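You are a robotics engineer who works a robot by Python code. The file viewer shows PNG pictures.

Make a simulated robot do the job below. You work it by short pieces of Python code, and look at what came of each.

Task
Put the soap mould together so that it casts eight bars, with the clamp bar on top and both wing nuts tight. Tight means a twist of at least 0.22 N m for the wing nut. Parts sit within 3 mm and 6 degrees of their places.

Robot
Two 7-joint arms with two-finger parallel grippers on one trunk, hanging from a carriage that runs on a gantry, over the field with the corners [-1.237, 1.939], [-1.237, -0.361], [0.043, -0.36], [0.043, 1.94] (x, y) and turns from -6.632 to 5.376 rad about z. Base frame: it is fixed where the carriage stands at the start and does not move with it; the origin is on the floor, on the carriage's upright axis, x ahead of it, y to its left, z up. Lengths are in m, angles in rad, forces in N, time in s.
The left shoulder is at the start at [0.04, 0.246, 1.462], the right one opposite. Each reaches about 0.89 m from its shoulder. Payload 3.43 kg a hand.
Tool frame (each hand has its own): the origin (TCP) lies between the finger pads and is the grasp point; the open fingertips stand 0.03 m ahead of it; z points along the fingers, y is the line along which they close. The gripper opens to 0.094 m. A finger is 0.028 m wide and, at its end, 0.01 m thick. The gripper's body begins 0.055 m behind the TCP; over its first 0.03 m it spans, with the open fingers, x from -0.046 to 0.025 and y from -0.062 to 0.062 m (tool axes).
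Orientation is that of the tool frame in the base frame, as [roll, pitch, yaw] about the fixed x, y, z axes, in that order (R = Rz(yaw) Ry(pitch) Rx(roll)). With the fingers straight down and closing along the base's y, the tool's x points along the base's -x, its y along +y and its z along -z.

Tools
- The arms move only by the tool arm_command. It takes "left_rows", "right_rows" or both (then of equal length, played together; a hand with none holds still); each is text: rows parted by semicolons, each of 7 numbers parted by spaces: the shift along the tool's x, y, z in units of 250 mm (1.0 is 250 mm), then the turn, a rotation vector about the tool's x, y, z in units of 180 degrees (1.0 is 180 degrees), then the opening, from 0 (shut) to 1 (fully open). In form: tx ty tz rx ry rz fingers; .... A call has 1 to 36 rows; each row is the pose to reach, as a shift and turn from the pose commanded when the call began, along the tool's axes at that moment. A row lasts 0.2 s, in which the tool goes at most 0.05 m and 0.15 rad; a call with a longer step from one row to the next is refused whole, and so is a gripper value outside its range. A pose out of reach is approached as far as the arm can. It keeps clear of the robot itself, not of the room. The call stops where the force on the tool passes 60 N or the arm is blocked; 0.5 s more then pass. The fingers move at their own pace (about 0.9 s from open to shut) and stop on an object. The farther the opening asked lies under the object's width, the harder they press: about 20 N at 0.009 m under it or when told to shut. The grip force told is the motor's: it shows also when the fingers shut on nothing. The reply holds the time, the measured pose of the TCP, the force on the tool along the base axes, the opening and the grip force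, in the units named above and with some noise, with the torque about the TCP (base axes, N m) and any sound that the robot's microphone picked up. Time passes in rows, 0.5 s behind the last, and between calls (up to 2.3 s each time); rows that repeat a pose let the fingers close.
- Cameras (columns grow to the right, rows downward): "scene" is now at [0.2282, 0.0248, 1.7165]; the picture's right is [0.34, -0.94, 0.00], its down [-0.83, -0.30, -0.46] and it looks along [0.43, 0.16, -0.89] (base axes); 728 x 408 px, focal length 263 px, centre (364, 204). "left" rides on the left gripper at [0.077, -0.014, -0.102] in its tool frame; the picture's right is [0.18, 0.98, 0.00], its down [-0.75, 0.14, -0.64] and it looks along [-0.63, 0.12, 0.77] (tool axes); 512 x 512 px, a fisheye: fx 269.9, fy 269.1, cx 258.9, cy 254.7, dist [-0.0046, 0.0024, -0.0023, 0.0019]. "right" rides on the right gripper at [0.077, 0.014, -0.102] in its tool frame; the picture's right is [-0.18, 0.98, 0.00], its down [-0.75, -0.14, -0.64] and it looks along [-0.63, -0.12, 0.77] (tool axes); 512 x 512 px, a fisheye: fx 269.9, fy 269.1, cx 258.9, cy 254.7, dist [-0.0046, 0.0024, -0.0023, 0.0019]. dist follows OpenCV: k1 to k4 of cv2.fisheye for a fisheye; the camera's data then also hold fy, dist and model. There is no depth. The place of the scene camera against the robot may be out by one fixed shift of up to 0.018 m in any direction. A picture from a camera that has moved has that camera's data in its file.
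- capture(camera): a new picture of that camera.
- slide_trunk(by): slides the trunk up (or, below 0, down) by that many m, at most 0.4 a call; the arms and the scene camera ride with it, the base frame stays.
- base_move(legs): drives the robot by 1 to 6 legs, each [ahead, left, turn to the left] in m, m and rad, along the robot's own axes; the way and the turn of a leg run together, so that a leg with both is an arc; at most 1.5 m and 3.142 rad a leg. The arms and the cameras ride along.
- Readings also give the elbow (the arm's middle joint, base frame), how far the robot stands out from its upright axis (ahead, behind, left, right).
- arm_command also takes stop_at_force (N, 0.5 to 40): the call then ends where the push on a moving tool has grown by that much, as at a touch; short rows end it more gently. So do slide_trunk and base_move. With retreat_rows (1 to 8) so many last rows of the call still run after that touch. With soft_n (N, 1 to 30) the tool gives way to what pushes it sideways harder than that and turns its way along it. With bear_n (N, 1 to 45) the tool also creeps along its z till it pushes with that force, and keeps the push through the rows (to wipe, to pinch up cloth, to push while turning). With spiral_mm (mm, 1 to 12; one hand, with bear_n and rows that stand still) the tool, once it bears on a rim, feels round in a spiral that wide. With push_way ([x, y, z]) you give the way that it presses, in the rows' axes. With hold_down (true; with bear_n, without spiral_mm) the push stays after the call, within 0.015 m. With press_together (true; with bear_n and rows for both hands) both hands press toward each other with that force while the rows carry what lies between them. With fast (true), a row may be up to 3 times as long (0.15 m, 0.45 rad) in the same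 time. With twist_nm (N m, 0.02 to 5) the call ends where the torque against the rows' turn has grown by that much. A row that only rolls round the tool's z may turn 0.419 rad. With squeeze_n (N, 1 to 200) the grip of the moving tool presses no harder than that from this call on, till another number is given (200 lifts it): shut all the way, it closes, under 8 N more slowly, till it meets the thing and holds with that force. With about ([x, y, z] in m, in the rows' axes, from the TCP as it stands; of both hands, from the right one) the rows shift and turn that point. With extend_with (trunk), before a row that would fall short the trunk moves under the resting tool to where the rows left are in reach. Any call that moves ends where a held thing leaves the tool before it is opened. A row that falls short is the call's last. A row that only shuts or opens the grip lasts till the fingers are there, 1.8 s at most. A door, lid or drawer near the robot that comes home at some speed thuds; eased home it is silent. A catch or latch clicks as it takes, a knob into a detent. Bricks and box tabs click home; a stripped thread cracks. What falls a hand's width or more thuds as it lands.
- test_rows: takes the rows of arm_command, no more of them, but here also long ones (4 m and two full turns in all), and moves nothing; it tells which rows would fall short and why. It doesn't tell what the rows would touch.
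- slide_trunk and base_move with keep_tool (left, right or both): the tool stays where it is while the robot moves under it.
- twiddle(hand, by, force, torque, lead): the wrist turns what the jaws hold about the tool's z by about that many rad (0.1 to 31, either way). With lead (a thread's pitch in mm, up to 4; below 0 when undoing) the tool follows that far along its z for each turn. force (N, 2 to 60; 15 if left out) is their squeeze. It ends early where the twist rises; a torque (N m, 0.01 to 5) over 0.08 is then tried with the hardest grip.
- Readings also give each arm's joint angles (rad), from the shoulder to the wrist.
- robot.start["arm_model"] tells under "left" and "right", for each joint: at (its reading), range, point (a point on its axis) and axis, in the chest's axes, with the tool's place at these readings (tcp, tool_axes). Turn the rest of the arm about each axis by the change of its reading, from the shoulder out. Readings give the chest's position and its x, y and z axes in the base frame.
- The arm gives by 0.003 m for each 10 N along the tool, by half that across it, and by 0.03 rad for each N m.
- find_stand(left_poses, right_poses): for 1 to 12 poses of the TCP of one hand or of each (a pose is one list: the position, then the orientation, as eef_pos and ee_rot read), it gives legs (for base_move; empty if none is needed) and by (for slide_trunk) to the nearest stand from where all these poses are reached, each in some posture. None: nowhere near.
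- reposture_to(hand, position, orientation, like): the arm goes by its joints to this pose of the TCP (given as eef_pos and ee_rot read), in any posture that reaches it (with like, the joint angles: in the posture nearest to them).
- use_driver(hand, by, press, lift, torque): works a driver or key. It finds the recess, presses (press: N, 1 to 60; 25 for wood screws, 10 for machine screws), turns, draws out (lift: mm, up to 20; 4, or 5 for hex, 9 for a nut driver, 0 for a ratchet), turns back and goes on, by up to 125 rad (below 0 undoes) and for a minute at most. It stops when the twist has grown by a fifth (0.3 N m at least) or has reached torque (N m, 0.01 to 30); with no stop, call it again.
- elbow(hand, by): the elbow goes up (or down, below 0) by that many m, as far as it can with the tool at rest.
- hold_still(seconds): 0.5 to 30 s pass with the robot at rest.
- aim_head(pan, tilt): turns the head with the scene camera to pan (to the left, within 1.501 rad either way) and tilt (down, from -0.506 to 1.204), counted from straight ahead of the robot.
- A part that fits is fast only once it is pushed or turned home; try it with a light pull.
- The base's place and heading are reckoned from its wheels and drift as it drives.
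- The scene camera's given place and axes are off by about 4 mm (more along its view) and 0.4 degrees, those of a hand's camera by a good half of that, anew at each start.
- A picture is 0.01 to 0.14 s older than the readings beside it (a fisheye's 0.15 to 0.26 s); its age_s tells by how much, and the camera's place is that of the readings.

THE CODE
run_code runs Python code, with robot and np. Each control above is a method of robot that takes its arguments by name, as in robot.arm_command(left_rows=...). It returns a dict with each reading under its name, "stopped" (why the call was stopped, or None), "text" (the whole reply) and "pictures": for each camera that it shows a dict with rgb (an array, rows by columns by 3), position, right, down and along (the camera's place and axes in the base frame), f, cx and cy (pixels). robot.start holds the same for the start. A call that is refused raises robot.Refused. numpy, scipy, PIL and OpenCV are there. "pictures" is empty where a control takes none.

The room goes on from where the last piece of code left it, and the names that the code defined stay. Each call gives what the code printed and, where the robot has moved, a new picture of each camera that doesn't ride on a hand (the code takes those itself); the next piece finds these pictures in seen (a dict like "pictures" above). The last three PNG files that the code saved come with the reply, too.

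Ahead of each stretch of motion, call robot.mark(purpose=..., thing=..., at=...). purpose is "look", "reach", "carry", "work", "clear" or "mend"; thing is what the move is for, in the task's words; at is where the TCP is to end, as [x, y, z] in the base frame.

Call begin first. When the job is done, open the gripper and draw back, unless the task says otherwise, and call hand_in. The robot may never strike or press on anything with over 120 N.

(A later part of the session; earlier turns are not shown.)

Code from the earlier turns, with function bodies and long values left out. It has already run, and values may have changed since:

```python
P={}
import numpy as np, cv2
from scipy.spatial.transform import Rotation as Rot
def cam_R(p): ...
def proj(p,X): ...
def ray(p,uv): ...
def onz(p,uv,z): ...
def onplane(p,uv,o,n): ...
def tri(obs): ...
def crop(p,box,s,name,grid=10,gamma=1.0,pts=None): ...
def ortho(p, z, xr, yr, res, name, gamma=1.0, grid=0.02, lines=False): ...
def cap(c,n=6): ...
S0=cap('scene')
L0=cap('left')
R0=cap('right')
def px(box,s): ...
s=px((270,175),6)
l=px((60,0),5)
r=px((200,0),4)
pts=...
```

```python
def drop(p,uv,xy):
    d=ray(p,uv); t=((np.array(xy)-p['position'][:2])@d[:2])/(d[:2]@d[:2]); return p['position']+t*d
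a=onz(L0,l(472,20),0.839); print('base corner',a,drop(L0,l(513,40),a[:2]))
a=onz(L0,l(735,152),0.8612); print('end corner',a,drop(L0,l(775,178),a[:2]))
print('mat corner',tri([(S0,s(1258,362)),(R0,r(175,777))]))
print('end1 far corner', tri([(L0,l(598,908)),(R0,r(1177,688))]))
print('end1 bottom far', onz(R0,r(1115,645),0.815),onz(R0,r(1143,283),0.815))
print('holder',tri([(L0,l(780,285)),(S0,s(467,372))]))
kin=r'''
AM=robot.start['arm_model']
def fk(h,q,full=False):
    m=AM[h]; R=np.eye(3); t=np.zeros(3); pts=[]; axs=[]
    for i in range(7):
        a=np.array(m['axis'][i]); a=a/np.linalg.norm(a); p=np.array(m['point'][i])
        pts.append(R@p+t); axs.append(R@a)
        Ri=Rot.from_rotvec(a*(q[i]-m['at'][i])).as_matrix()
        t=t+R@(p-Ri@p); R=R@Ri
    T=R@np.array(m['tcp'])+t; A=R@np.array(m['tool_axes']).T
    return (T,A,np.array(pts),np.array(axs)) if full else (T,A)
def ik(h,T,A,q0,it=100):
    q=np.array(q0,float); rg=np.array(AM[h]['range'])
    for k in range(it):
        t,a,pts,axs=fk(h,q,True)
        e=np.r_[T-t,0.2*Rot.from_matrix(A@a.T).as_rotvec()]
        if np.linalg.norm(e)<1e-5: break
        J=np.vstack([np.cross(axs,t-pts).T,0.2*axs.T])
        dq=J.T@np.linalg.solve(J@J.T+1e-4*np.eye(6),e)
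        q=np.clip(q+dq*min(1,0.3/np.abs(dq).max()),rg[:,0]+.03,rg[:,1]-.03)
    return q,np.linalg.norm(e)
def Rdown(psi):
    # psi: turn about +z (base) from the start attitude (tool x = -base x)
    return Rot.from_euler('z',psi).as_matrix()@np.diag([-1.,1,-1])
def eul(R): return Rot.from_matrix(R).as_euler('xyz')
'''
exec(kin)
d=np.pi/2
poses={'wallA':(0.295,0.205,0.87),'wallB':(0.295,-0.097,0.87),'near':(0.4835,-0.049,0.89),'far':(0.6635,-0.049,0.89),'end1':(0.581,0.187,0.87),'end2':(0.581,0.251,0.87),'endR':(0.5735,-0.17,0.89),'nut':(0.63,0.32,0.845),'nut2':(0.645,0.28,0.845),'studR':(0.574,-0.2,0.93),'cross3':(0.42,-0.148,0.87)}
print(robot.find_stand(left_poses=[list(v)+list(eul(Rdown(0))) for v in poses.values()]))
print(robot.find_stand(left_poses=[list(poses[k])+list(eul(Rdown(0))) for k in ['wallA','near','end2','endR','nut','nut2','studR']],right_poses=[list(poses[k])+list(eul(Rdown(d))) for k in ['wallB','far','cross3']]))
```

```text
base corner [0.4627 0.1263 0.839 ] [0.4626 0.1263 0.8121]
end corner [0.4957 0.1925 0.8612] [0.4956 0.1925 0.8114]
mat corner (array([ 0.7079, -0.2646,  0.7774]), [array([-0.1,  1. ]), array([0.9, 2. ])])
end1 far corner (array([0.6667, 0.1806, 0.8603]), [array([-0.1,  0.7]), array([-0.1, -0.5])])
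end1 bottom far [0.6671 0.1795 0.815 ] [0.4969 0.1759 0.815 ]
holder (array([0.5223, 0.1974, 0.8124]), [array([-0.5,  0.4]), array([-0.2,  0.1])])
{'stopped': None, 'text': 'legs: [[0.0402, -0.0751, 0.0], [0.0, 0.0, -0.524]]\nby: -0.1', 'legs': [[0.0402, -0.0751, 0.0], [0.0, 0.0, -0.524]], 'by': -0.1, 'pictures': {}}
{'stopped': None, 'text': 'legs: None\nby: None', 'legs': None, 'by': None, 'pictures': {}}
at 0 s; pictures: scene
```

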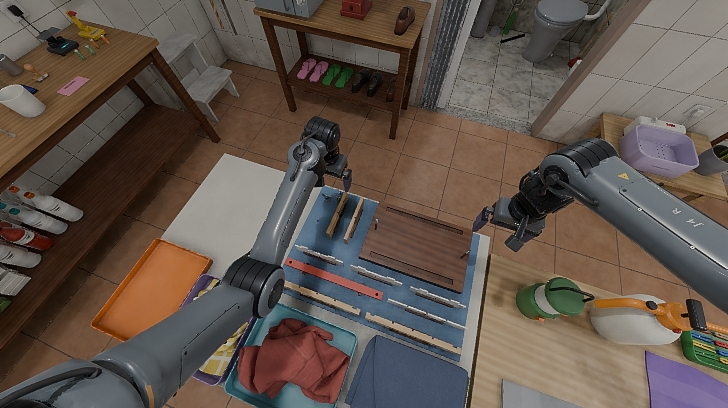

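```python
rng=np.random.default_rng(0)
def best(h,T,A,ch,n=14):
    rg=np.array(AM[h]['range']); out=None
    for i in range(n):
        q0=np.array(AM[h]['at']) if i==0 else rg[:,0]+(rg[:,1]-rg[:,0])*rng.uniform(.15,.85,7)
        q,e=ik(h,np.array(T)-ch,A,q0,60)
        if e<1e-3:
            m=np.min(np.minimum(q-rg[:,0],rg[:,1]-q)[:6])
            if out is None or m>out[0]: out=(m,q)
    return out
import time
t0=time.time()
for ch in [(0.04,-0.10,1.36),(0.04,-0.10,1.30),(0.04,-0.10,1.24),(0.04,-0.16,1.30),(0.0,0.0,1.24)]:
    ch=np.array(ch); print(ch)
    for k,v in poses.items():
        o=best('left',v,Rdown(0),ch,6)
        print('  ',k,None if o is None else (round(o[0],2),np.round(o[1],2), np.round(fk('left',o[1],True)[2][3]+ch,2)))
print(time.time()-t0)
print('lantern',tri([(S0,(566,288)),(R0,(37,158))]))
```

```text
[ 0.04 -0.1   1.36]
   wallA (np.float64(0.2), array([-0.48, -0.2 ,  0.32,  2.2 , -0.21, -1.69, -0.16]), array([-0.05,  0.09,  1.05]))
   wallB (np.float64(0.24), array([-0.15,  0.13, -0.79,  1.96, -0.12, -1.76,  0.91]), array([0.05, 0.17, 1.02]))
   near (np.float64(0.22), array([ 0.15, -0.08, -0.42,  1.62, -0.06, -1.79,  0.49]), array([0.16, 0.11, 1.03]))
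   far (np.float64(0.18), array([ 0.74, -0.22, -0.24,  0.73, -0.02, -1.5 ,  0.34]), array([0.32, 0.07, 1.14]))
   end1 (np.float64(0.32), array([ 0.34,  0.02,  0.12,  1.35, -0.17, -1.68,  0.05]), array([0.22, 0.16, 1.05]))
   end2 (np.float64(0.33), array([ 0.36,  0.07,  0.24,  1.3 , -0.21, -1.67, -0.05]), array([0.23, 0.18, 1.05]))
   endR (np.float64(0.12), array([ 0.73, -0.28, -0.44,  0.73, -0.94, -1.45,  1.44]), array([0.32, 0.04, 1.14]))
   nut (np.float64(0.54), array([ 0.59,  0.2 ,  0.25,  0.85, -0.21, -1.47, -0.12]), array([0.29, 0.22, 1.1 ]))
   nut2 (np.float64(0.55), array([ 0.62,  0.16,  0.19,  0.82, -0.18, -1.46, -0.06]), array([0.3 , 0.21, 1.11]))
   studR (np.float64(0.04), array([ 0.72, -0.37, -0.36,  0.79, -0.83, -1.59,  1.34]), array([0.31, 0.01, 1.15]))
   cross3 (np.float64(0.27), array([ 0.13, -0.11, -0.7 ,  1.57, -0.01, -1.74,  0.72]), array([0.15, 0.09, 1.03]))
[ 0.04 -0.1   1.3 ]
   wallA (np.float64(0.14), array([-0.44, -0.23,  0.33,  2.35, -0.19, -1.86, -0.21]), array([-0.04,  0.08,  0.99]))
   wallB (np.float64(0.07), array([-0.16,  0.07, -0.76,  2.1 , -0.17, -1.94,  0.92]), array([0.05, 0.15, 0.96]))
   near (np.float64(0.06), array([ 1.3 ,  0.3 , -1.66,  1.57, -1.4 , -0.26,  2.83]), array([0.4 , 0.22, 1.21]))
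   far (np.float64(0.19), array([ 0.72, -0.21, -0.22,  0.93, -0.11, -1.68,  0.41]), array([0.32, 0.07, 1.07]))
   end1 (np.float64(0.16), array([ 0.36,  0.  ,  0.14,  1.49, -0.17, -1.85,  0.04]), array([0.23, 0.15, 0.99]))
   end2 (np.float64(0.17), array([ 0.38,  0.05,  0.26,  1.45, -0.21, -1.83, -0.06]), array([0.23, 0.17, 1.  ]))
   endR (np.float64(0.08), array([ 0.55, -0.32, -0.48,  1.12,  0.02, -1.75,  0.56]), array([0.27, 0.02, 1.05]))
   nut (np.float64(0.35), array([ 0.57,  0.18,  0.3 ,  1.06, -0.23, -1.65, -0.12]), array([0.28, 0.21, 1.04]))
   nut2 (np.float64(0.45), array([ 0.73,  0.08,  0.1 ,  0.82,  0.98, -1.55, -1.1 ]), array([0.33, 0.17, 1.07]))
   studR None
   cross3 (np.float64(0.11), array([ 0.14, -0.14, -0.69,  1.7 , -0.04, -1.9 ,  0.74]), array([0.15, 0.08, 0.97]))
[ 0.04 -0.1   1.24]
   wallA None
   wallB (np.float64(0.03), array([ 2.19, -0.37, -2.42,  2.2 , -0.39, -0.01, -2.42]), array([0.34, 0.  , 1.4 ]))
   near (np.float64(0.03), array([ 1.46,  0.32, -1.68,  1.68, -1.44, -0.12,  2.93]), array([0.41, 0.22, 1.2 ]))
   far (np.float64(0.18), array([ 0.74, -0.22, -0.23,  1.06, -0.02, -1.83,  0.34]), array([0.32, 0.06, 1.02]))
   end1 (np.float64(0.03), array([ 1.34,  0.72, -1.53,  1.38, -1.44, -0.15,  2.22]), array([0.35, 0.35, 1.18]))
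   end2 None
   endR (np.float64(0.06), array([ 0.59, -0.34, -0.47,  1.23,  0.02, -1.9 ,  0.56]), array([0.28, 0.02, 0.99]))
   nut (np.float64(0.19), array([ 0.59,  0.16,  0.33,  1.2 , -0.23, -1.81, -0.13]), array([0.29, 0.21, 0.98]))
   nut2 (np.float64(0.2), array([ 0.61,  0.12,  0.25,  1.18, -0.21, -1.8 , -0.07]), array([0.3 , 0.2 , 0.98]))
   studR (np.float64(0.03), array([ 1.56, -0.28, -1.75,  0.76, -1.44,  0.12,  2.63]), array([0.4 , 0.02, 1.23]))
   cross3 None
[ 0.04 -0.16  1.3 ]
   wallA (np.float64(0.25), array([ 0.73,  1.43, -1.33,  2.26, -1.15, -0.45,  2.29]), array([0.14, 0.42, 1.25]))
   wallB (np.float64(0.09), array([-0.18,  0.24, -0.75,  2.21,  0.13, -1.92,  0.66]), array([0.04, 0.14, 0.97]))
   near (np.float64(0.04), array([ 0.13, -0.08, -0.27,  1.82, -0.11, -1.97,  0.38]), array([0.15, 0.05, 0.97]))
   far (np.float64(0.26), array([ 0.67, -0.14, -0.17,  1.04, -0.05, -1.72,  0.27]), array([0.31, 0.03, 1.06]))
   end1 (np.float64(0.17), array([ 0.38,  0.05,  0.26,  1.45, -0.21, -1.84, -0.06]), array([0.23, 0.11, 1.  ]))
   end2 (np.float64(0.2), array([ 0.42,  0.11,  0.34,  1.38, -0.15, -1.81, -0.21]), array([0.24, 0.14, 1.01]))
   endR (np.float64(0.17), array([ 0.48, -0.24, -0.42,  1.29, -0.01, -1.81,  0.49]), array([ 0.26, -0.01,  1.02]))
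   nut (np.float64(0.45), array([ 0.85,  0.18,  0.34,  0.62,  1.02, -1.4 , -1.36]), array([0.35, 0.16, 1.1 ]))
   nut2 (np.float64(0.41), array([ 0.65,  0.22,  0.29,  0.92, -0.22, -1.6 , -0.14]), array([0.3 , 0.17, 1.06]))
   studR (np.float64(0.11), array([ 0.54, -0.29, -0.45,  1.28,  0.  , -1.88,  0.52]), array([ 0.27, -0.02,  1.04]))
   cross3 (np.float64(0.09), array([ 0.06, -0.07, -0.57,  1.83, -0.08, -1.92,  0.65]), array([0.13, 0.04, 0.97]))
[0.   0.   1.24]
   wallA None
   wallB None
   near (np.float64(0.03), array([ 1.46, -0.01, -1.68,  1.24, -1.44, -0.07,  2.83]), array([0.38, 0.21, 1.2 ]))
   far None
   end1 (np.float64(0.07), array([ 0.52, -0.07, -0.07,  1.41, -0.07, -1.93,  0.16]), array([0.23, 0.22, 0.96]))
   end2 (np.float64(0.07), array([ 0.51, -0.02,  0.07,  1.43, -0.15, -1.94,  0.09]), array([0.23, 0.24, 0.96]))
   endR None
   nut (np.float64(0.24), array([ 0.71,  0.09, -0.07,  1.03,  0.63, -1.77, -0.63]), array([0.28, 0.28, 1.  ]))
   nut2 (np.float64(0.3), array([ 0.91, -0.03, -0.09,  0.69,  1.17, -1.63, -1.09]), array([0.33, 0.23, 1.06]))
   studR None
   cross3 (np.float64(0.07), array([ 0.44, -0.33, -0.86,  1.38,  0.38, -1.94,  0.54]), array([0.19, 0.11, 0.97]))
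8.22018575668335
lantern (array([ 0.5111, -0.4156,  1.0121]), [array([-4.2,  2.2]), array([-4.8, 11. ])])
at 0 s; pictures: none, as the robot has not moved
```

```python
crop(S0,(490,230,728,370),5,'a.png',gamma=0.8)
crop(R0,(0,60,220,280),5,'b.png',gamma=0.7)
```

```text
at 0 s; pictures: a.png, b.png
```

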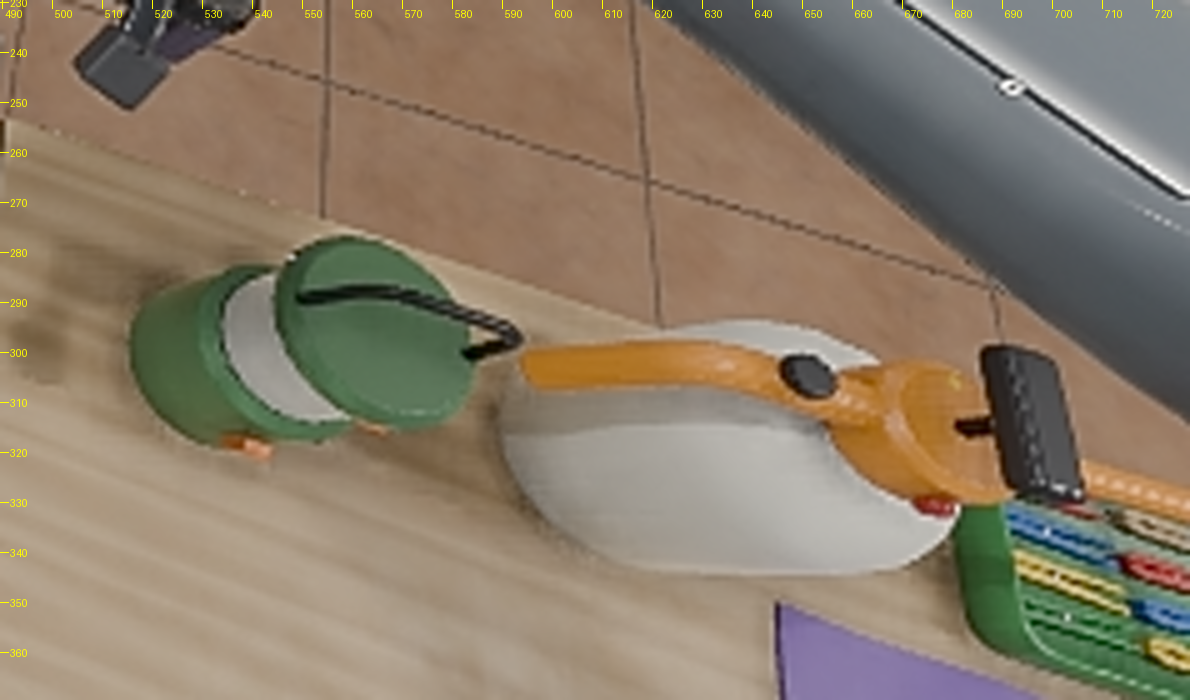

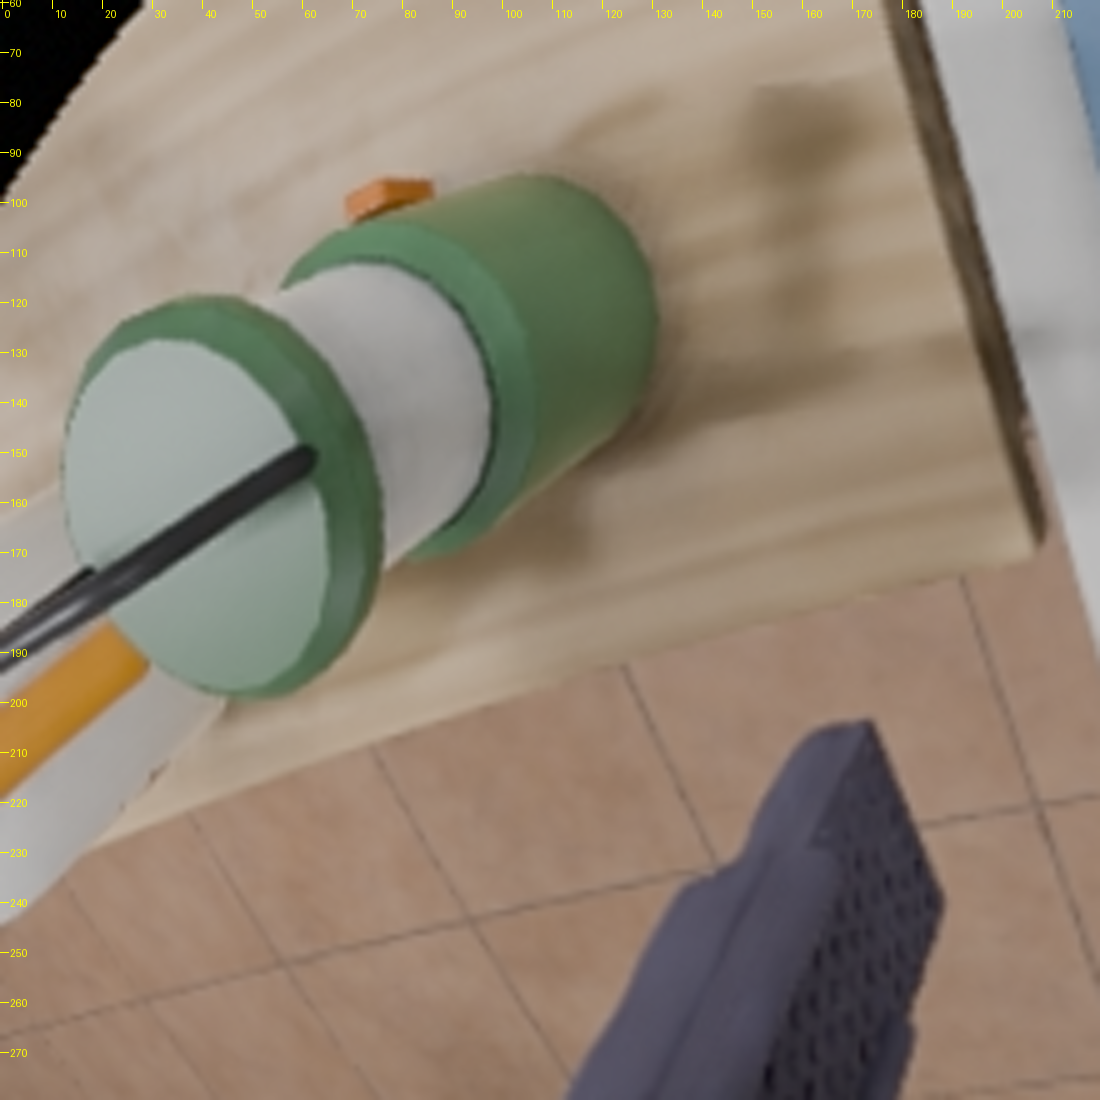

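```python
s2=px((490,230),5); r2=px((0,60),5)
a=tri([(S0,s2(300,298)),(R0,r2(305,458))]);b=tri([(S0,s2(468,353)),(R0,r2(92,575))]);print(a,b)
print('sprayer handle tip',tri([(S0,s2(525,368)),(R0,r2(130,640))]))
m=(a[0]+b[0])/2
print('handle apex',drop(S0,s2(470,308),m[:2]))
print('sprayer',onz(S0,s2(600,450),0.85),[onz(S0,s2(1030,420),z) for z in (1.1,1.15,1.2)])
def best2(h,T,A,st,n=3):
    Rz=Rot.from_euler('z',-st[3]).as_matrix()
    return best(h,Rz@(np.array(T)-np.array(st[:3])),Rz@A,np.zeros(3),n)
poses.update({'wallA+':(0.295,0.205,1.0),'mid+':(0.42,0.05,1.0),'near+':(0.4835,-0.049,1.0),'studR+':(0.574,-0.2,1.0),'studL+':(0.574,0.1,1.0)})
for st in [(0.04,-0.10,1.46,-0.35),(0.04,-0.10,1.42,-0.35),(0.04,-0.06,1.44,-0.45)]:
    print(st)
    for k,v in poses.items():
        o=best2('left',v,Rdown(0),st,1)
        print('  ',k,None if o is None else (round(o[0],2),np.round(o[1],2)))
```

```text
(array([ 0.5124, -0.4002,  0.9834]), [array([-0.9,  0.4]), array([-1.2,  2.2])]) (array([ 0.513 , -0.4862,  0.9798]), [array([-1.3,  0.9]), array([-0.9,  3.3])])
sprayer handle tip (array([ 0.5399, -0.5594,  0.9198]), [array([-0.8,  0.7]), array([-0.4,  1.9])])
handle apex [ 0.5127 -0.4432  1.0479]
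sprayer [ 0.5354 -0.6541  0.85  ] [array([ 0.5238, -0.6346,  1.1   ]), array([ 0.4999, -0.5812,  1.15  ]), array([ 0.4759, -0.5277,  1.2   ])]
(0.04, -0.1, 1.46, -0.35)
   wallA None
   wallB (np.float64(0.56), array([-0.32,  0.23, -0.64,  1.84,  0.12, -1.45,  0.91]))
   near (np.float64(0.41), array([-0.09,  0.01, -0.13,  1.63,  0.03, -1.55,  0.45]))
   far (np.float64(0.41), array([ 0.46,  0.01,  0.03,  0.95,  0.01, -1.41,  0.31]))
   end1 (np.float64(0.47), array([ 0.09,  0.07,  0.52,  1.36, -0.14, -1.47, -0.03]))
   end2 (np.float64(0.52), array([ 0.11,  0.12,  0.66,  1.3 , -0.18, -1.46, -0.14]))
   endR (np.float64(0.3), array([ 0.34, -0.1 , -0.25,  1.1 ,  0.1 , -1.45,  0.52]))
   nut (np.float64(0.73), array([ 0.3 ,  0.33,  0.68,  0.84, -0.19, -1.28, -0.21]))
   nut2 (np.float64(0.7), array([ 0.33,  0.3 ,  0.6 ,  0.84, -0.17, -1.28, -0.15]))
   studR (np.float64(0.28), array([ 0.38, -0.13, -0.3 ,  1.15,  0.11, -1.55,  0.56]))
   cross3 (np.float64(0.42), array([-0.05,  0.02, -0.46,  1.54,  0.12, -1.49,  0.7 ]))
   wallA+ (np.float64(0.03), array([-0.64, -0.37,  0.52,  2.39,  0.47, -1.67, -0.74]))
   mid+ (np.float64(0.19), array([-0.36, -0.06,  0.11,  2.18, -0.06, -1.82,  0.28]))
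   near+ (np.float64(0.16), array([-0.07,  0.01, -0.13,  1.93, -0.  , -1.85,  0.48]))
   studR+ (np.float64(0.26), array([ 0.38, -0.11, -0.31,  1.35,  0.1 , -1.74,  0.58]))
   studL+ (np.float64(0.17), array([ 0.08,  0.01,  0.33,  1.77, -0.07, -1.84,  0.09]))
(0.04, -0.1, 1.42, -0.35)
   wallA None
   wallB (np.float64(0.45), array([-0.33,  0.26, -0.64,  1.97,  0.06, -1.55,  0.97]))
   near (np.float64(0.35), array([-0.09,  0.01, -0.13,  1.75,  0.02, -1.66,  0.46]))
   far (np.float64(0.41), array([ 0.43,  0.01,  0.03,  1.11,  0.01, -1.53,  0.31]))
   end1 (np.float64(0.42), array([ 0.08,  0.05,  0.54,  1.49, -0.14, -1.59, -0.06]))
   end2 (np.float64(0.43), array([ 0.11,  0.09,  0.68,  1.43, -0.17, -1.58, -0.17]))
   endR (np.float64(0.31), array([ 0.32, -0.09, -0.26,  1.24,  0.1 , -1.57,  0.53]))
   nut (np.float64(0.59), array([ 0.27,  0.29,  0.72,  1.03, -0.2 , -1.42, -0.22]))
   nut2 (np.float64(0.59), array([ 0.29,  0.26,  0.64,  1.03, -0.18, -1.42, -0.16]))
   studR (np.float64(0.29), array([ 0.37, -0.11, -0.31,  1.27,  0.11, -1.66,  0.57]))
   cross3 (np.float64(0.4), array([-0.06,  0.03, -0.47,  1.67,  0.09, -1.6 ,  0.73]))
   wallA+ None
   mid+ (np.float64(0.07), array([-0.33, -0.06,  0.11,  2.27, -0.06, -1.94,  0.28]))
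   near+ (np.float64(0.04), array([-0.04,  0.  , -0.12,  2.01, -0.01, -1.96,  0.48]))
   studR+ (np.float64(0.16), array([ 0.4 , -0.11, -0.31,  1.43,  0.09, -1.85,  0.59]))
   studL+ (np.float64(0.06), array([ 0.1 ,  0.01,  0.34,  1.85, -0.07, -1.95,  0.08]))
(0.04, -0.06, 1.44, -0.45)
   wallA None
   wallB (np.float64(0.5), array([-0.29,  0.23, -0.68,  1.88,  0.14, -1.51,  1.02]))
   near (np.float64(0.4), array([-0.1 ,  0.02, -0.14,  1.71,  0.07, -1.6 ,  0.52]))
   far (np.float64(0.42), array([ 0.4 ,  0.02,  0.06,  1.09,  0.04, -1.49,  0.35]))
   end1 (np.float64(0.42), array([ 0.02,  0.02,  0.57,  1.51, -0.1 , -1.54, -0.02]))
   end2 (np.float64(0.45), array([ 0.04,  0.05,  0.73,  1.47, -0.14, -1.54, -0.15]))
   endR (np.float64(0.31), array([ 0.33, -0.09, -0.23,  1.17,  0.14, -1.51,  0.56]))
   nut (np.float64(0.61), array([ 0.19,  0.24,  0.8 ,  1.1 , -0.17, -1.4 , -0.21]))
   nut2 (np.float64(0.61), array([ 0.21,  0.22,  0.71,  1.1 , -0.16, -1.4 , -0.14]))
   studR (np.float64(0.29), array([ 0.38, -0.11, -0.28,  1.21,  0.15, -1.6 ,  0.6 ]))
   cross3 (np.float64(0.42), array([-0.04,  0.02, -0.47,  1.59,  0.15, -1.55,  0.77]))
   wallA+ None
   mid+ (np.float64(0.14), array([-0.39, -0.04,  0.07,  2.26, -0.02, -1.87,  0.39]))
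   near+ (np.float64(0.1), array([-0.07,  0.02, -0.14,  1.98,  0.03, -1.91,  0.56]))
   studR+ (np.float64(0.21), array([ 0.4 , -0.09, -0.29,  1.39,  0.14, -1.79,  0.62]))
   studL+ (np.float64(0.11), array([ 0.03,  0.  ,  0.35,  1.87, -0.03, -1.9 ,  0.13]))
at 0 s; pictures: none, as the robot has not moved
```

```python
def ikopt(h,T,A,q0,it=60):
    rg=np.array(AM[h]['range']); q,e=ik(h,T,A,q0)
    for k in range(it):
        t,a,pts,axs=fk(h,q,True)
        J=np.vstack([np.cross(axs,t-pts).T,0.2*axs.T]); n=np.linalg.svd(J)[2][-1]
        g=-1/(q-rg[:,0])**2+1/(rg[:,1]-q)**2; g[6]=0
        st=np.clip(-0.01*(g@n),-0.05,0.05)
        q,e=ik(h,T,A,q+st*n,10)
    return q,e,np.min(np.minimum(q-rg[:,0],rg[:,1]-q)[:6])
poses.update({'bar':(0.362,0.18,0.85),'bar+':(0.362,0.18,0.98),'cross1+':(0.42,0.255,0.97)})
for st in [(0.04,-0.11,1.46,-0.25),(0.04,-0.14,1.43,-0.2),(0.04,-0.14,1.44,-0.28)]:
    print(st); Rz=Rot.from_euler('z',-st[3]).as_matrix()
    for k in ['wallA','wallA+','bar+','cross1+','mid+','far','nut','nut2','endR','studR','studR+']:
        q,e,m=ikopt('left',Rz@(np.array(poses[k])-st[:3]),Rz@Rdown(0),AM['left']['at'],25)
        print('  ',k,round(e,4),round(m,2),np.round(q,2),np.round(fk('left',q,True)[2][3],2))
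```

```text
(0.04, -0.11, 1.46, -0.25)
   wallA 0.0 0.3 [-0.56 -0.1   0.61  1.92 -0.95 -1.28  0.61] [-0.12  0.23 -0.3 ]
   wallA+ 0.0 0.17 [-0.68 -0.02  0.23  2.35  0.87 -1.74 -0.81] [-0.15  0.25 -0.28]
   bar+ 0.0 0.27 [-0.49 -0.03  0.24  2.2   0.54 -1.74 -0.52] [-0.09  0.24 -0.31]
   cross1+ 0.0 0.24 [-0.23 -0.08  0.57  1.99  0.3  -1.76 -0.62] [-0.01  0.24 -0.34]
   mid+ 0.0 0.17 [-0.29  0.07 -0.07  2.13  0.19 -1.84  0.15] [-0.03  0.27 -0.33]
   far 0.0 0.39 [ 0.55 -0.01 -0.07  0.8  -0.14 -1.35  0.45] [ 0.24  0.24 -0.27]
   nut 0.0 0.65 [ 0.43  0.35  0.52  0.68 -0.19 -1.22 -0.18] [ 0.19  0.38 -0.27]
   nut2 0.0 0.65 [ 0.46  0.32  0.44  0.68 -0.18 -1.22 -0.11] [ 0.21  0.36 -0.27]
   endR 0.0 0.29 [ 0.42 -0.11 -0.31  0.99 -0.17 -1.42  0.74] [ 0.2   0.2  -0.29]
   studR 0.0 0.25 [ 0.44 -0.16 -0.33  1.05 -0.13 -1.51  0.75] [ 0.21  0.18 -0.29]
   studR+ 0.0 0.24 [ 0.43 -0.16 -0.38  1.26  0.12 -1.71  0.54] [ 0.2   0.18 -0.29]
(0.04, -0.14, 1.43, -0.2)
   wallA 0.0 0.1 [-0.33 -0.3   0.94  1.96 -1.19 -1.46  0.41] [-0.05  0.17 -0.32]
   wallA+ 0.0 0.12 [-0.62 -0.02  0.35  2.39  0.7  -1.86 -0.77] [-0.13  0.25 -0.29]
   bar+ 0.0 0.16 [-0.43 -0.02  0.32  2.24  0.43 -1.84 -0.52] [-0.08  0.25 -0.32]
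   cross1+ 0.0 0.15 [-0.16 -0.05  0.62  2.01  0.2  -1.85 -0.6 ] [ 0.01  0.25 -0.34]
   mid+ 0.0 0.08 [-0.25  0.04  0.01  2.18  0.1  -1.93  0.11] [-0.01  0.26 -0.34]
   far 0.0 0.39 [ 0.54 -0.01 -0.05  0.91 -0.14 -1.45  0.39] [ 0.24  0.24 -0.28]
   nut 0.0 0.66 [ 0.47  0.37  0.5   0.7  -0.21 -1.28 -0.21] [ 0.21  0.38 -0.26]
   nut2 0.0 0.68 [ 0.49  0.33  0.44  0.71 -0.2  -1.29 -0.15] [ 0.22  0.37 -0.27]
   endR 0.0 0.28 [ 0.38 -0.12 -0.3   1.13 -0.1  -1.52  0.62] [ 0.19  0.2  -0.3 ]
   studR 0.0 0.24 [ 0.41 -0.16 -0.34  1.18 -0.02 -1.61  0.6 ] [ 0.2   0.18 -0.29]
   studR+ 0.0 0.21 [ 0.43 -0.15 -0.41  1.35  0.19 -1.8   0.45] [ 0.2   0.18 -0.29]
(0.04, -0.14, 1.44, -0.28)
   wallA 0.0 0.18 [-0.43 -0.22  0.93  1.93 -1.27 -1.35  0.62] [-0.08  0.2  -0.31]
   wallA+ 0.0 0.14 [-0.67 -0.05  0.38  2.38  0.89 -1.82 -0.93] [-0.15  0.24 -0.28]
   bar+ 0.0 0.2 [-0.49 -0.05  0.37  2.24  0.59 -1.81 -0.64] [-0.09  0.24 -0.31]
   cross1+ 0.0 0.18 [-0.19 -0.08  0.71  2.01  0.27 -1.82 -0.69] [-0.    0.24 -0.34]
   mid+ 0.0 0.12 [-0.33  0.04  0.06  2.2   0.19 -1.89  0.05] [-0.04  0.26 -0.33]
   far 0.0 0.43 [ 0.46  0.03  0.02  1.   -0.11 -1.46  0.36] [ 0.22  0.26 -0.29]
   nut 0.0 0.72 [ 0.39  0.38  0.62  0.75 -0.2  -1.28 -0.24] [ 0.18  0.39 -0.27]
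   nut2 0.0 0.72 [ 0.41  0.34  0.55  0.77 -0.2  -1.29 -0.17] [ 0.19  0.38 -0.28]
   endR 0.0 0.32 [ 0.32 -0.08 -0.24  1.19 -0.05 -1.52  0.58] [ 0.17  0.21 -0.31]
   studR 0.0 0.29 [ 0.35 -0.11 -0.29  1.24  0.02 -1.61  0.57] [ 0.18  0.2  -0.3 ]
   studR+ 0.0 0.2 [ 0.37 -0.1  -0.34  1.42  0.17 -1.8   0.47] [ 0.19  0.2  -0.3 ]
at 0 s; pictures: none, as the robot has not moved
```

```python
mot=r'''
ST={'last':robot.start}
def upd(r):
    if 'left_eef_pos' in r: ST['last']=r
    return r
def pose(h='left',r=None):
    r=r or ST['last']
    return np.array(r[h+'_eef_pos'],float),Rot.from_euler('xyz',r[h+'_ee_rot']).as_matrix()
def psi_of(R): return np.arctan2(-R[1,0],-R[0,0])
def show(r,h='left'):
    p,R=pose(h,r)
    print('t',r.get('time'),'stop',r['stopped'],'| p',p,'psi %.2f'%np.degrees(psi_of(R)),'tilt',np.round(np.degrees(R[:2,2]),2),'F',r[h+'_ft_force'],'T',r[h+'_wrist_torque'],'w',r[h+'_grip_width'],'gf',r[h+'_grasp_force'],'q',r[h+'_joint angles'])
    ex=[x for x in r['text'].split('\n') if not any(x.startswith(k) for k in ('time','left_','right_','trunk','robot x','stands','chest','head'))]
    if ex: print('   ',ex)
def path(W,vmax=0.04,wmax=0.125,blend=0.03,nmin=2):
    # W: rows of x y z psi open ; rounded corners, eased ends
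    W=np.array(W,float)
    seg=np.maximum(np.linalg.norm(np.diff(W[:,:3],axis=0),axis=1)/vmax,np.abs(np.diff(W[:,3]))/wmax)+1e-6
    s=np.r_[0,np.cumsum(seg)]; N=600; u=np.linspace(0,s[-1],N)
    D=np.stack([np.interp(u,s,W[:,k]) for k in range(5)],1)
    if len(W)>2 and blend>0:
        k=int(min(blend/vmax,seg[0],seg[-1])/s[-1]*N)
        if k>0:
            E=np.vstack([2*D[0]-D[k:0:-1],D,2*D[-1]-D[-2:-k-2:-1]]); ker=np.ones(2*k+1)/(2*k+1)
            D=np.stack([np.convolve(E[:,j],ker,'valid') for j in range(5)],1)
    n=max(nmin,int(np.ceil(s[-1]+1.5))); ra=min(1.5,n/2); t=np.arange(1,n+1.)
    f=np.where(t<ra,t**2/(2*ra),np.where(t>n-ra,(n-ra)-(n-t)**2/(2*ra),t-ra/2))/(n-ra)
    return np.stack([np.interp(f*s[-1],u,D[:,j]) for j in range(5)],1)
def rows_of(T,p0,R0,Rx=None):
    out=[]; n=len(T); Rc=R0@Rdown(psi_of(R0)).T   # present lean, taken out along the way
    for i,t in enumerate(T):
        R=Rdown(t[3])
        if Rx is not None: R=R@Rx
        d=R0.T@(t[:3]-p0)/0.25; rv=Rot.from_matrix(R0.T@R).as_rotvec()/np.pi
        out.append(' '.join('%.5f'%v for v in list(d)+list(rv)+[min(1,max(0,t[4]))]))
    return '; '.join(out)
OP={'left':1.0,'right':1.0}; PSI={'left':0.0,'right':0.0}
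def cur(h):
    p,R=pose(h); a=psi_of(R); a+=2*np.pi*np.round((PSI[h]-a)/(2*np.pi)); return p,R,a
def go(W,h='left',test=False,vmax=0.04,wmax=0.125,blend=0.03,nmin=2,hold=0,Rx=None,**kw):
    p,R,a=cur(h)
    T=path([list(p)+[a,OP[h]]]+[list(w) for w in W],vmax,wmax,blend,nmin)
    if hold: T=np.vstack([T]+[T[-1:]]*hold)
    rows=rows_of(T,p,R,Rx)
    if test:
        r=robot.test_rows(**{h+'_rows':rows}); print(len(T),'rows:',r['text']); return T
    r=upd(robot.arm_command(**{h+'_rows':rows},**kw)); OP[h]=T[-1,4]; PSI[h]=T[-1,3]
    show(r,h); return r
def grip(o,h='left',n=1,**kw):
    r=upd(robot.arm_command(**{h+'_rows':'; '.join(['0 0 0 0 0 0 %.4f'%o]*n)},**kw)); OP[h]=o; show(r,h); return r
'''
exec(mot)
T=go([(0.50,-0.18,1.20,0.45,1)],'right',test=True); print(T)
```

```text
6 rows: every row is in reach
[[ 0.5688 -0.2109  1.1059  0.0339  1.    ]
 [ 0.5537 -0.2041  1.1266  0.1254  1.    ]
 [ 0.5372 -0.1967  1.1492  0.2253  1.    ]
 [ 0.5206 -0.1893  1.1718  0.3252  1.    ]
 [ 0.5055 -0.1825  1.1925  0.4167  1.    ]
 [ 0.5    -0.18    1.2     0.45    1.    ]]
at 0 s; pictures: scene
```

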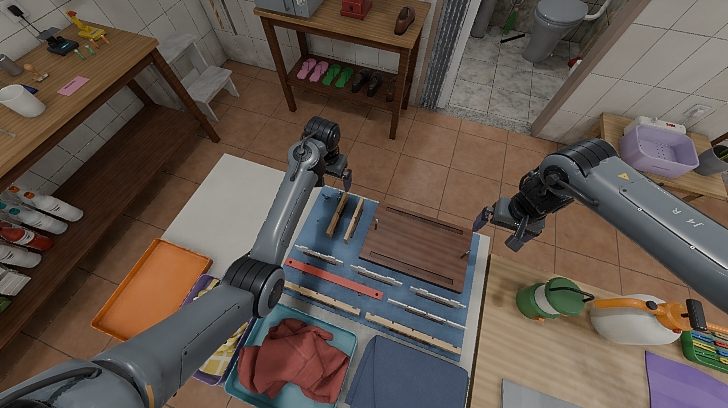

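```python
robot.mark(purpose='reach',thing='soap mould (take the working stand, idle hand lifted clear)',at=[0.50,-0.18,1.20])
go([(0.50,-0.18,1.20,0.45,1)],'right')
R1=cap('right')
robot.mark(purpose='reach',thing='soap mould',at=[0.69,-0.006,1.038])
r=upd(robot.base_move(legs=[[0.050,-0.104,-0.25]])); print(r['text'])
PSI['left']=-0.25;PSI['right']=0.2
S2=cap('scene');L2=cap('left');R2=cap('right')
for i in range(3): print(robot.capture(camera='left')['pictures']['left']['position'])
crop(L2,(0,0,512,260),3,'a.png',gamma=0.75,grid=20)
crop(R2,(0,0,512,260),3,'b.png',gamma=0.75,grid=20)
```

```text
t 1.7 stop None | p [ 0.5006 -0.1793  1.1991] psi 25.53 tilt [-0.07 -0.26] F [0.2, 0.1, -0.3] T [-0.02, 0.0, 0.03] w 0.0936 gf 0.0 q [1.897, 0.546, -2.025, 1.74, -1.255, 0.225, 2.293]
    ["right joints allow a turn about the tool's z of: [0.698, -5.411]"]
time: 3.4
left_eef_pos: [0.6879, -0.0053, 1.0391]
left_ee_rot: [3.14, 0.0, 2.889]
left_ft_force: [-0.7, -0.2, 0.4]
left_wrist_torque: [0.0, 0.0, -0.01]
left_grip_width: 0.094
left_grasp_force: 0.0
left_joint angles: [0.557, 0.009, 0.066, 1.204, -0.145, -1.763, 0.082]
left_elbow: [0.3364, 0.0746, 1.1915]
right_eef_pos: [0.4765, -0.4066, 1.2001]
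right_ee_rot: [-3.139, -0.003, -2.948]
right_ft_force: [0.5, 0.3, 0.3]
right_wrist_torque: [0.02, -0.02, -0.04]
right_grip_width: 0.0936
right_grasp_force: 0.0
right_joint angles: [1.895, 0.546, -2.023, 1.738, -1.255, 0.225, 2.292]
right_elbow: [0.2615, -0.5768, 1.5466]
trunk travel left (down, up): [-0.615, 0.166]
robot x, y, heading: [0.0386, -0.1095, -0.251]
stands out: [0.651, 0.094, 0.325, 0.477]
chest position: [0.0363, -0.109, 1.4619]
chest axes: [[0.9683, -0.2496, 0.0], [0.2496, 0.9683, 0.0002], [0.0, -0.0002, 1.0]]
head pan, tilt: [0.349, 1.093]
[0.6106 0.0007 1.1402]
[0.6106 0.0007 1.1402]
[0.6106 0.0007 1.1402]
at 3 s; pictures: scene, a.png, b.png
```

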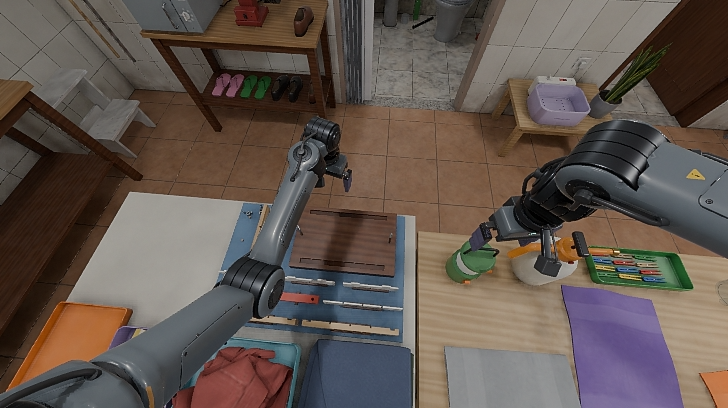

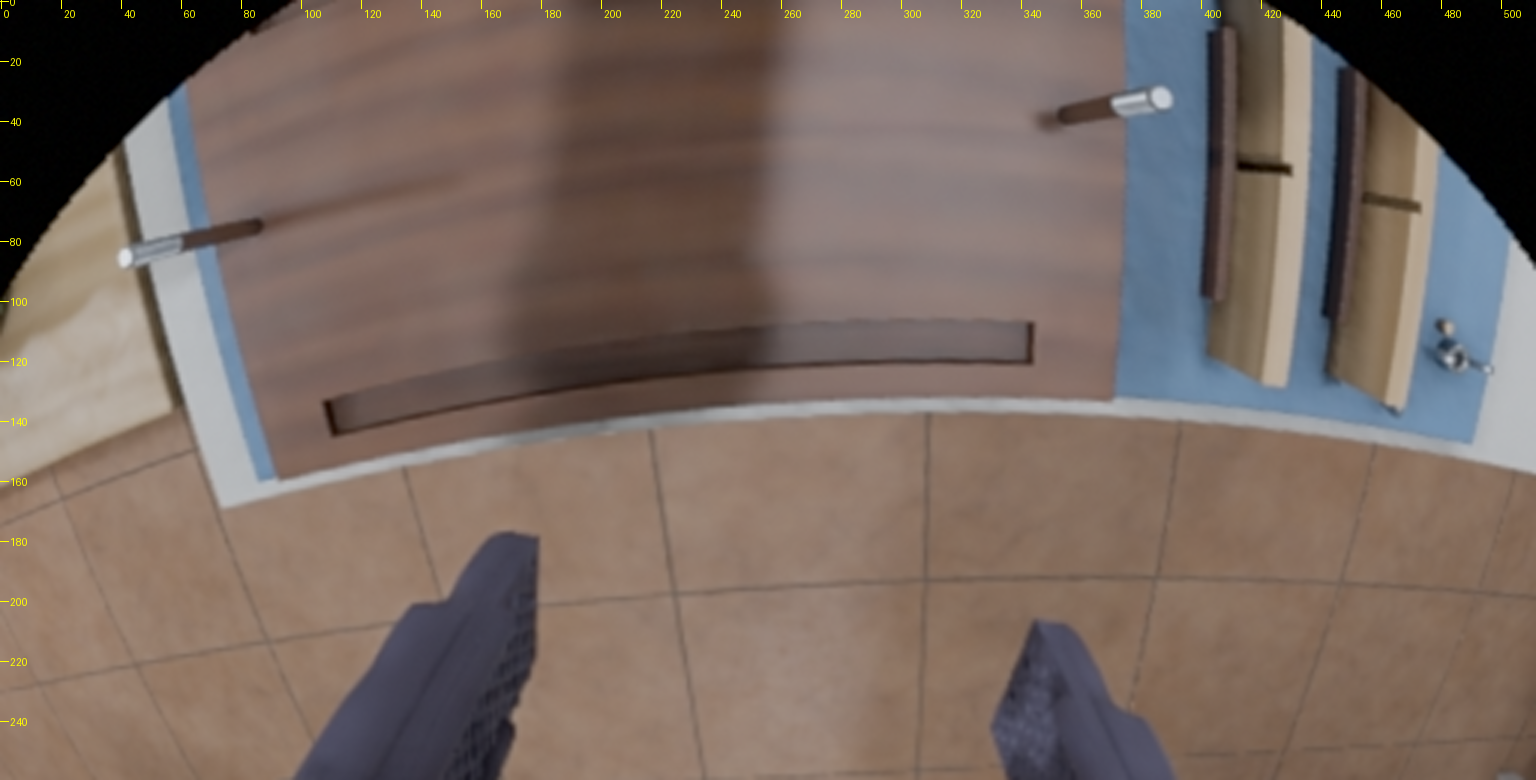

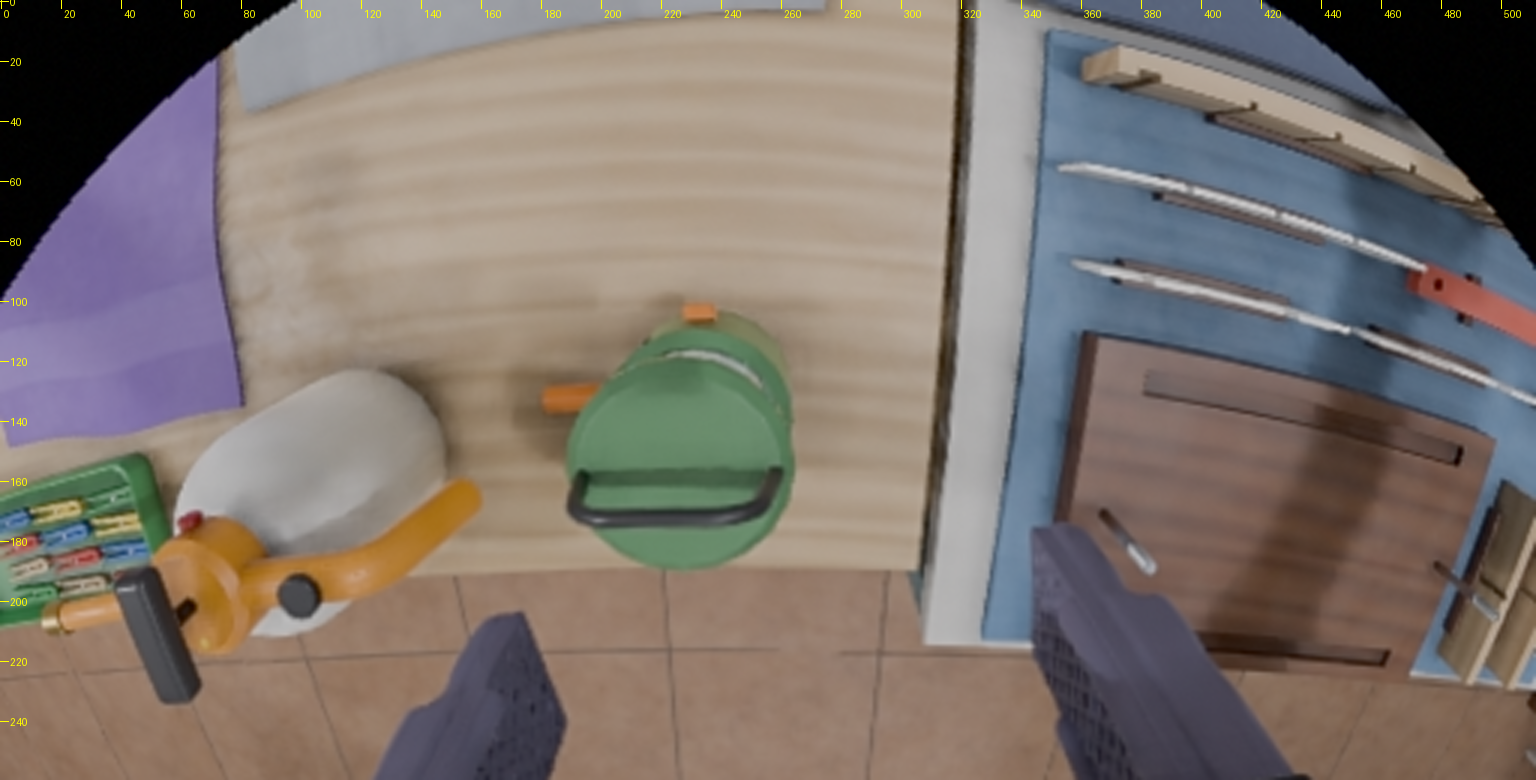

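```python
crop(S2,(230,260,430,380),7,'a.png',gamma=0.7)
crop(R1,(200,0,512,160),4,'b.png',gamma=0.7)
crop(R2,(330,0,512,140),7,'c.png',gamma=0.7)
```

```text
at 3 s; pictures: a.png, b.png, c.png
```

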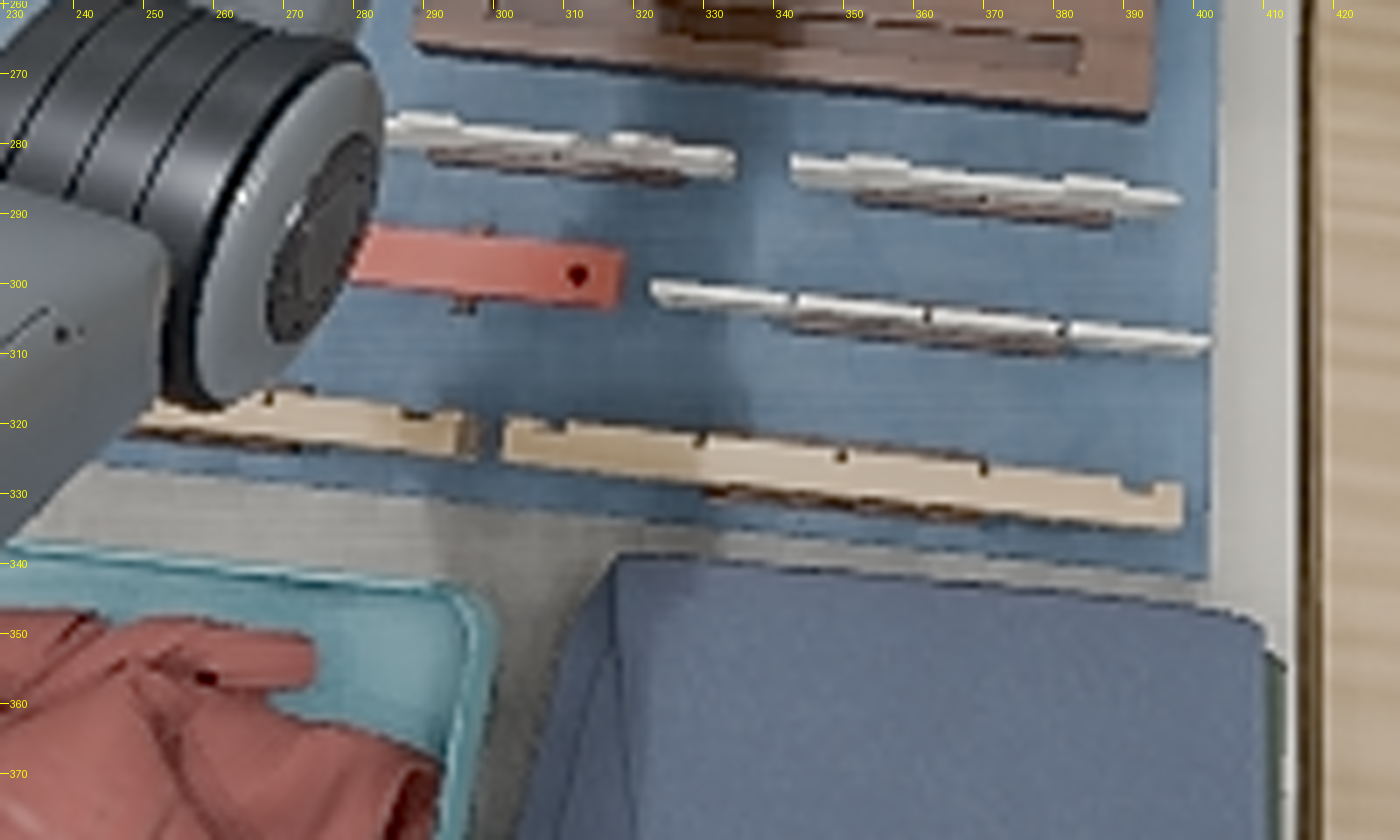

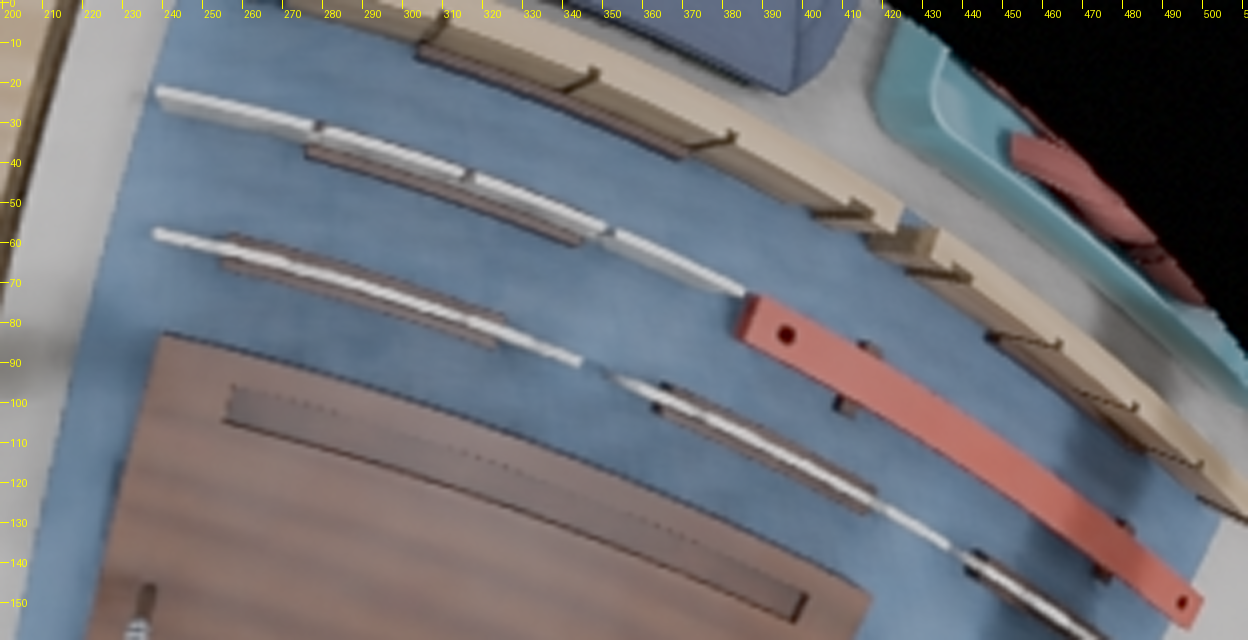

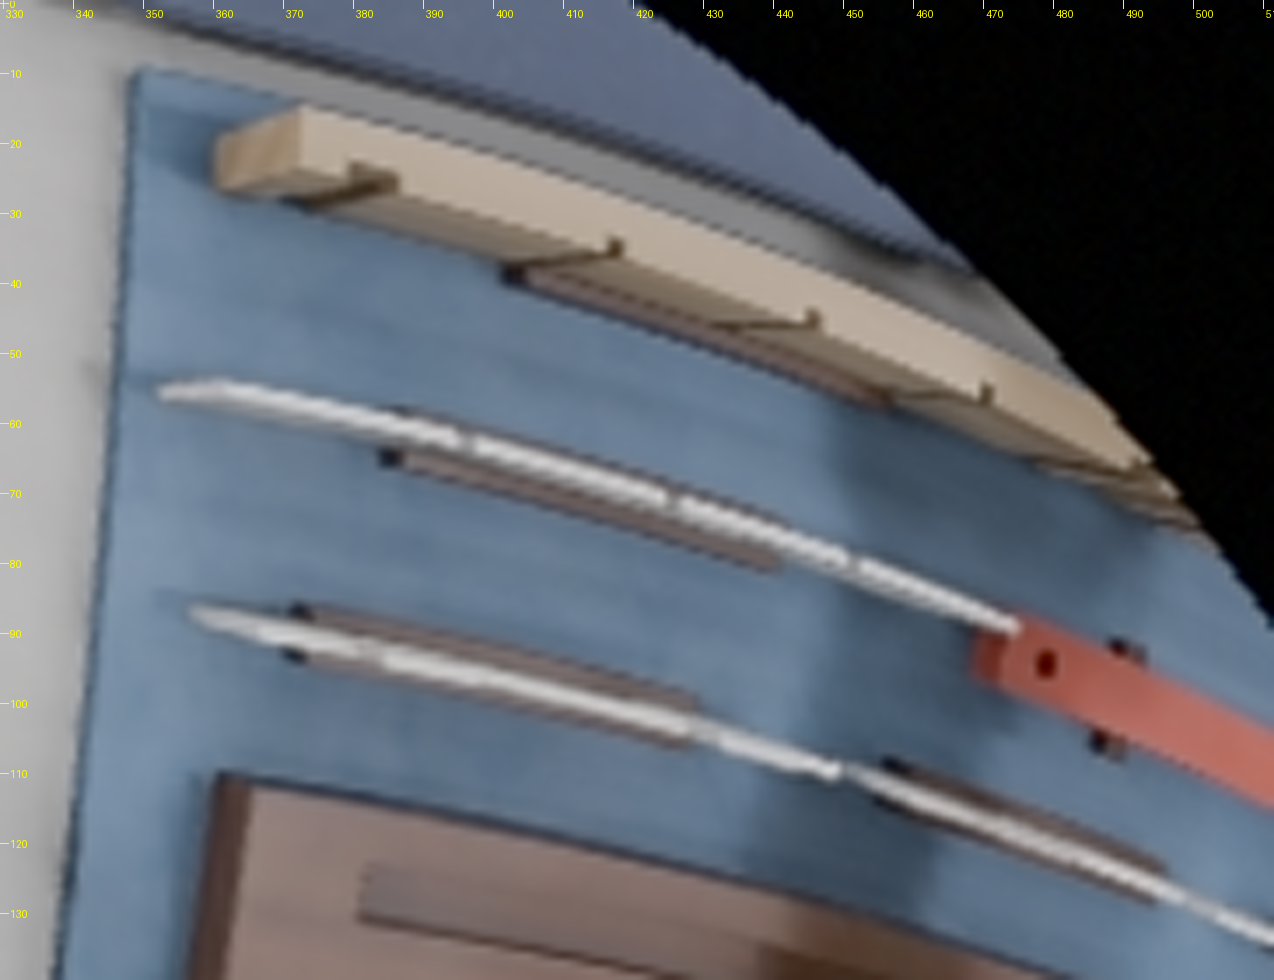

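```python
s3=px((230,260),7); r3=px((200,0),4); r4=px((330,0),7)
print('cushion',tri([(S0,s(637,960)),(S2,s3(617,557)),(R1,r3(790,95))]))
print('wall mid slot',tri([(S0,s(857,930)),(S2,s3(842,456)),(R1,r3(594,72)),(R2,r4(813,318))]))
print('wall left slot',tri([(S0,s(738,884)),(S2,s3(700,441)),(R1,r3(730,136)),(R2,r4(987,392))]))
print('div mid',tri([(S0,s(942,832)),(S2,s3(928,314)),(R1,r3(469,174)),(R2,r4(673,499))]))
print('bar hole',tri([(S0,s(641,716)),(S2,s3(578,274)),(R1,r3(787,335)),(R2,r4(1046,663))]))
print('bar hole2',tri([(S0,s(124,522)),(R1,r3(1182,603))]))
T=go([(0.53,-0.05,1.02,-0.72,0.8),(0.297,-0.10,0.98,-np.pi/2,0.45),(0.297,-0.10,0.88,-np.pi/2,0.45)],test=True)
```

```text
cushion (array([ 0.2537, -0.0033,  0.823 ]), [array([-0.1,  0.5]), array([0.8, 0. ]), array([1. , 1.1])])
wall mid slot (array([ 0.3008, -0.098 ,  0.8673]), [array([-0.2,  0.7]), array([ 0.9, -0. ]), array([0.7, 1.6]), array([ 0.5, -0.1])])
wall left slot (array([ 0.3006, -0.0378,  0.8656]), [array([-0.2,  0.7]), array([1., 0.]), array([1.2, 1.8]), array([ 0.2, -0.1])])
div mid (array([ 0.3601, -0.1281,  0.8586]), [array([-0.1,  0.5]), array([0.8, 0.3]), array([0.9, 1.8]), array([ 0.4, -0.1])])
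bar hole (array([0.3654, 0.0334, 0.8288]), [array([-0.3,  0.5]), array([0.9, 0.2]), array([0.9, 1.9]), array([ 0. , -0.3])])
bar hole2 (array([0.3651, 0.3448, 0.8238]), [array([-0. ,  0.6]), array([-0. ,  0.9])])
15 rows: left hand would fall short: row 3, 4, 5, 6, 7, 8, 9, 10, 11, 12, 13, 14, 15 (row 3: the arm would meet the robot's body; short by 0.037 m and 0.105 rad; another posture of the arm reaches the last pose; with extend_with the robot looks for a place from which the rows are in reach)
at 3 s; pictures: scene
```

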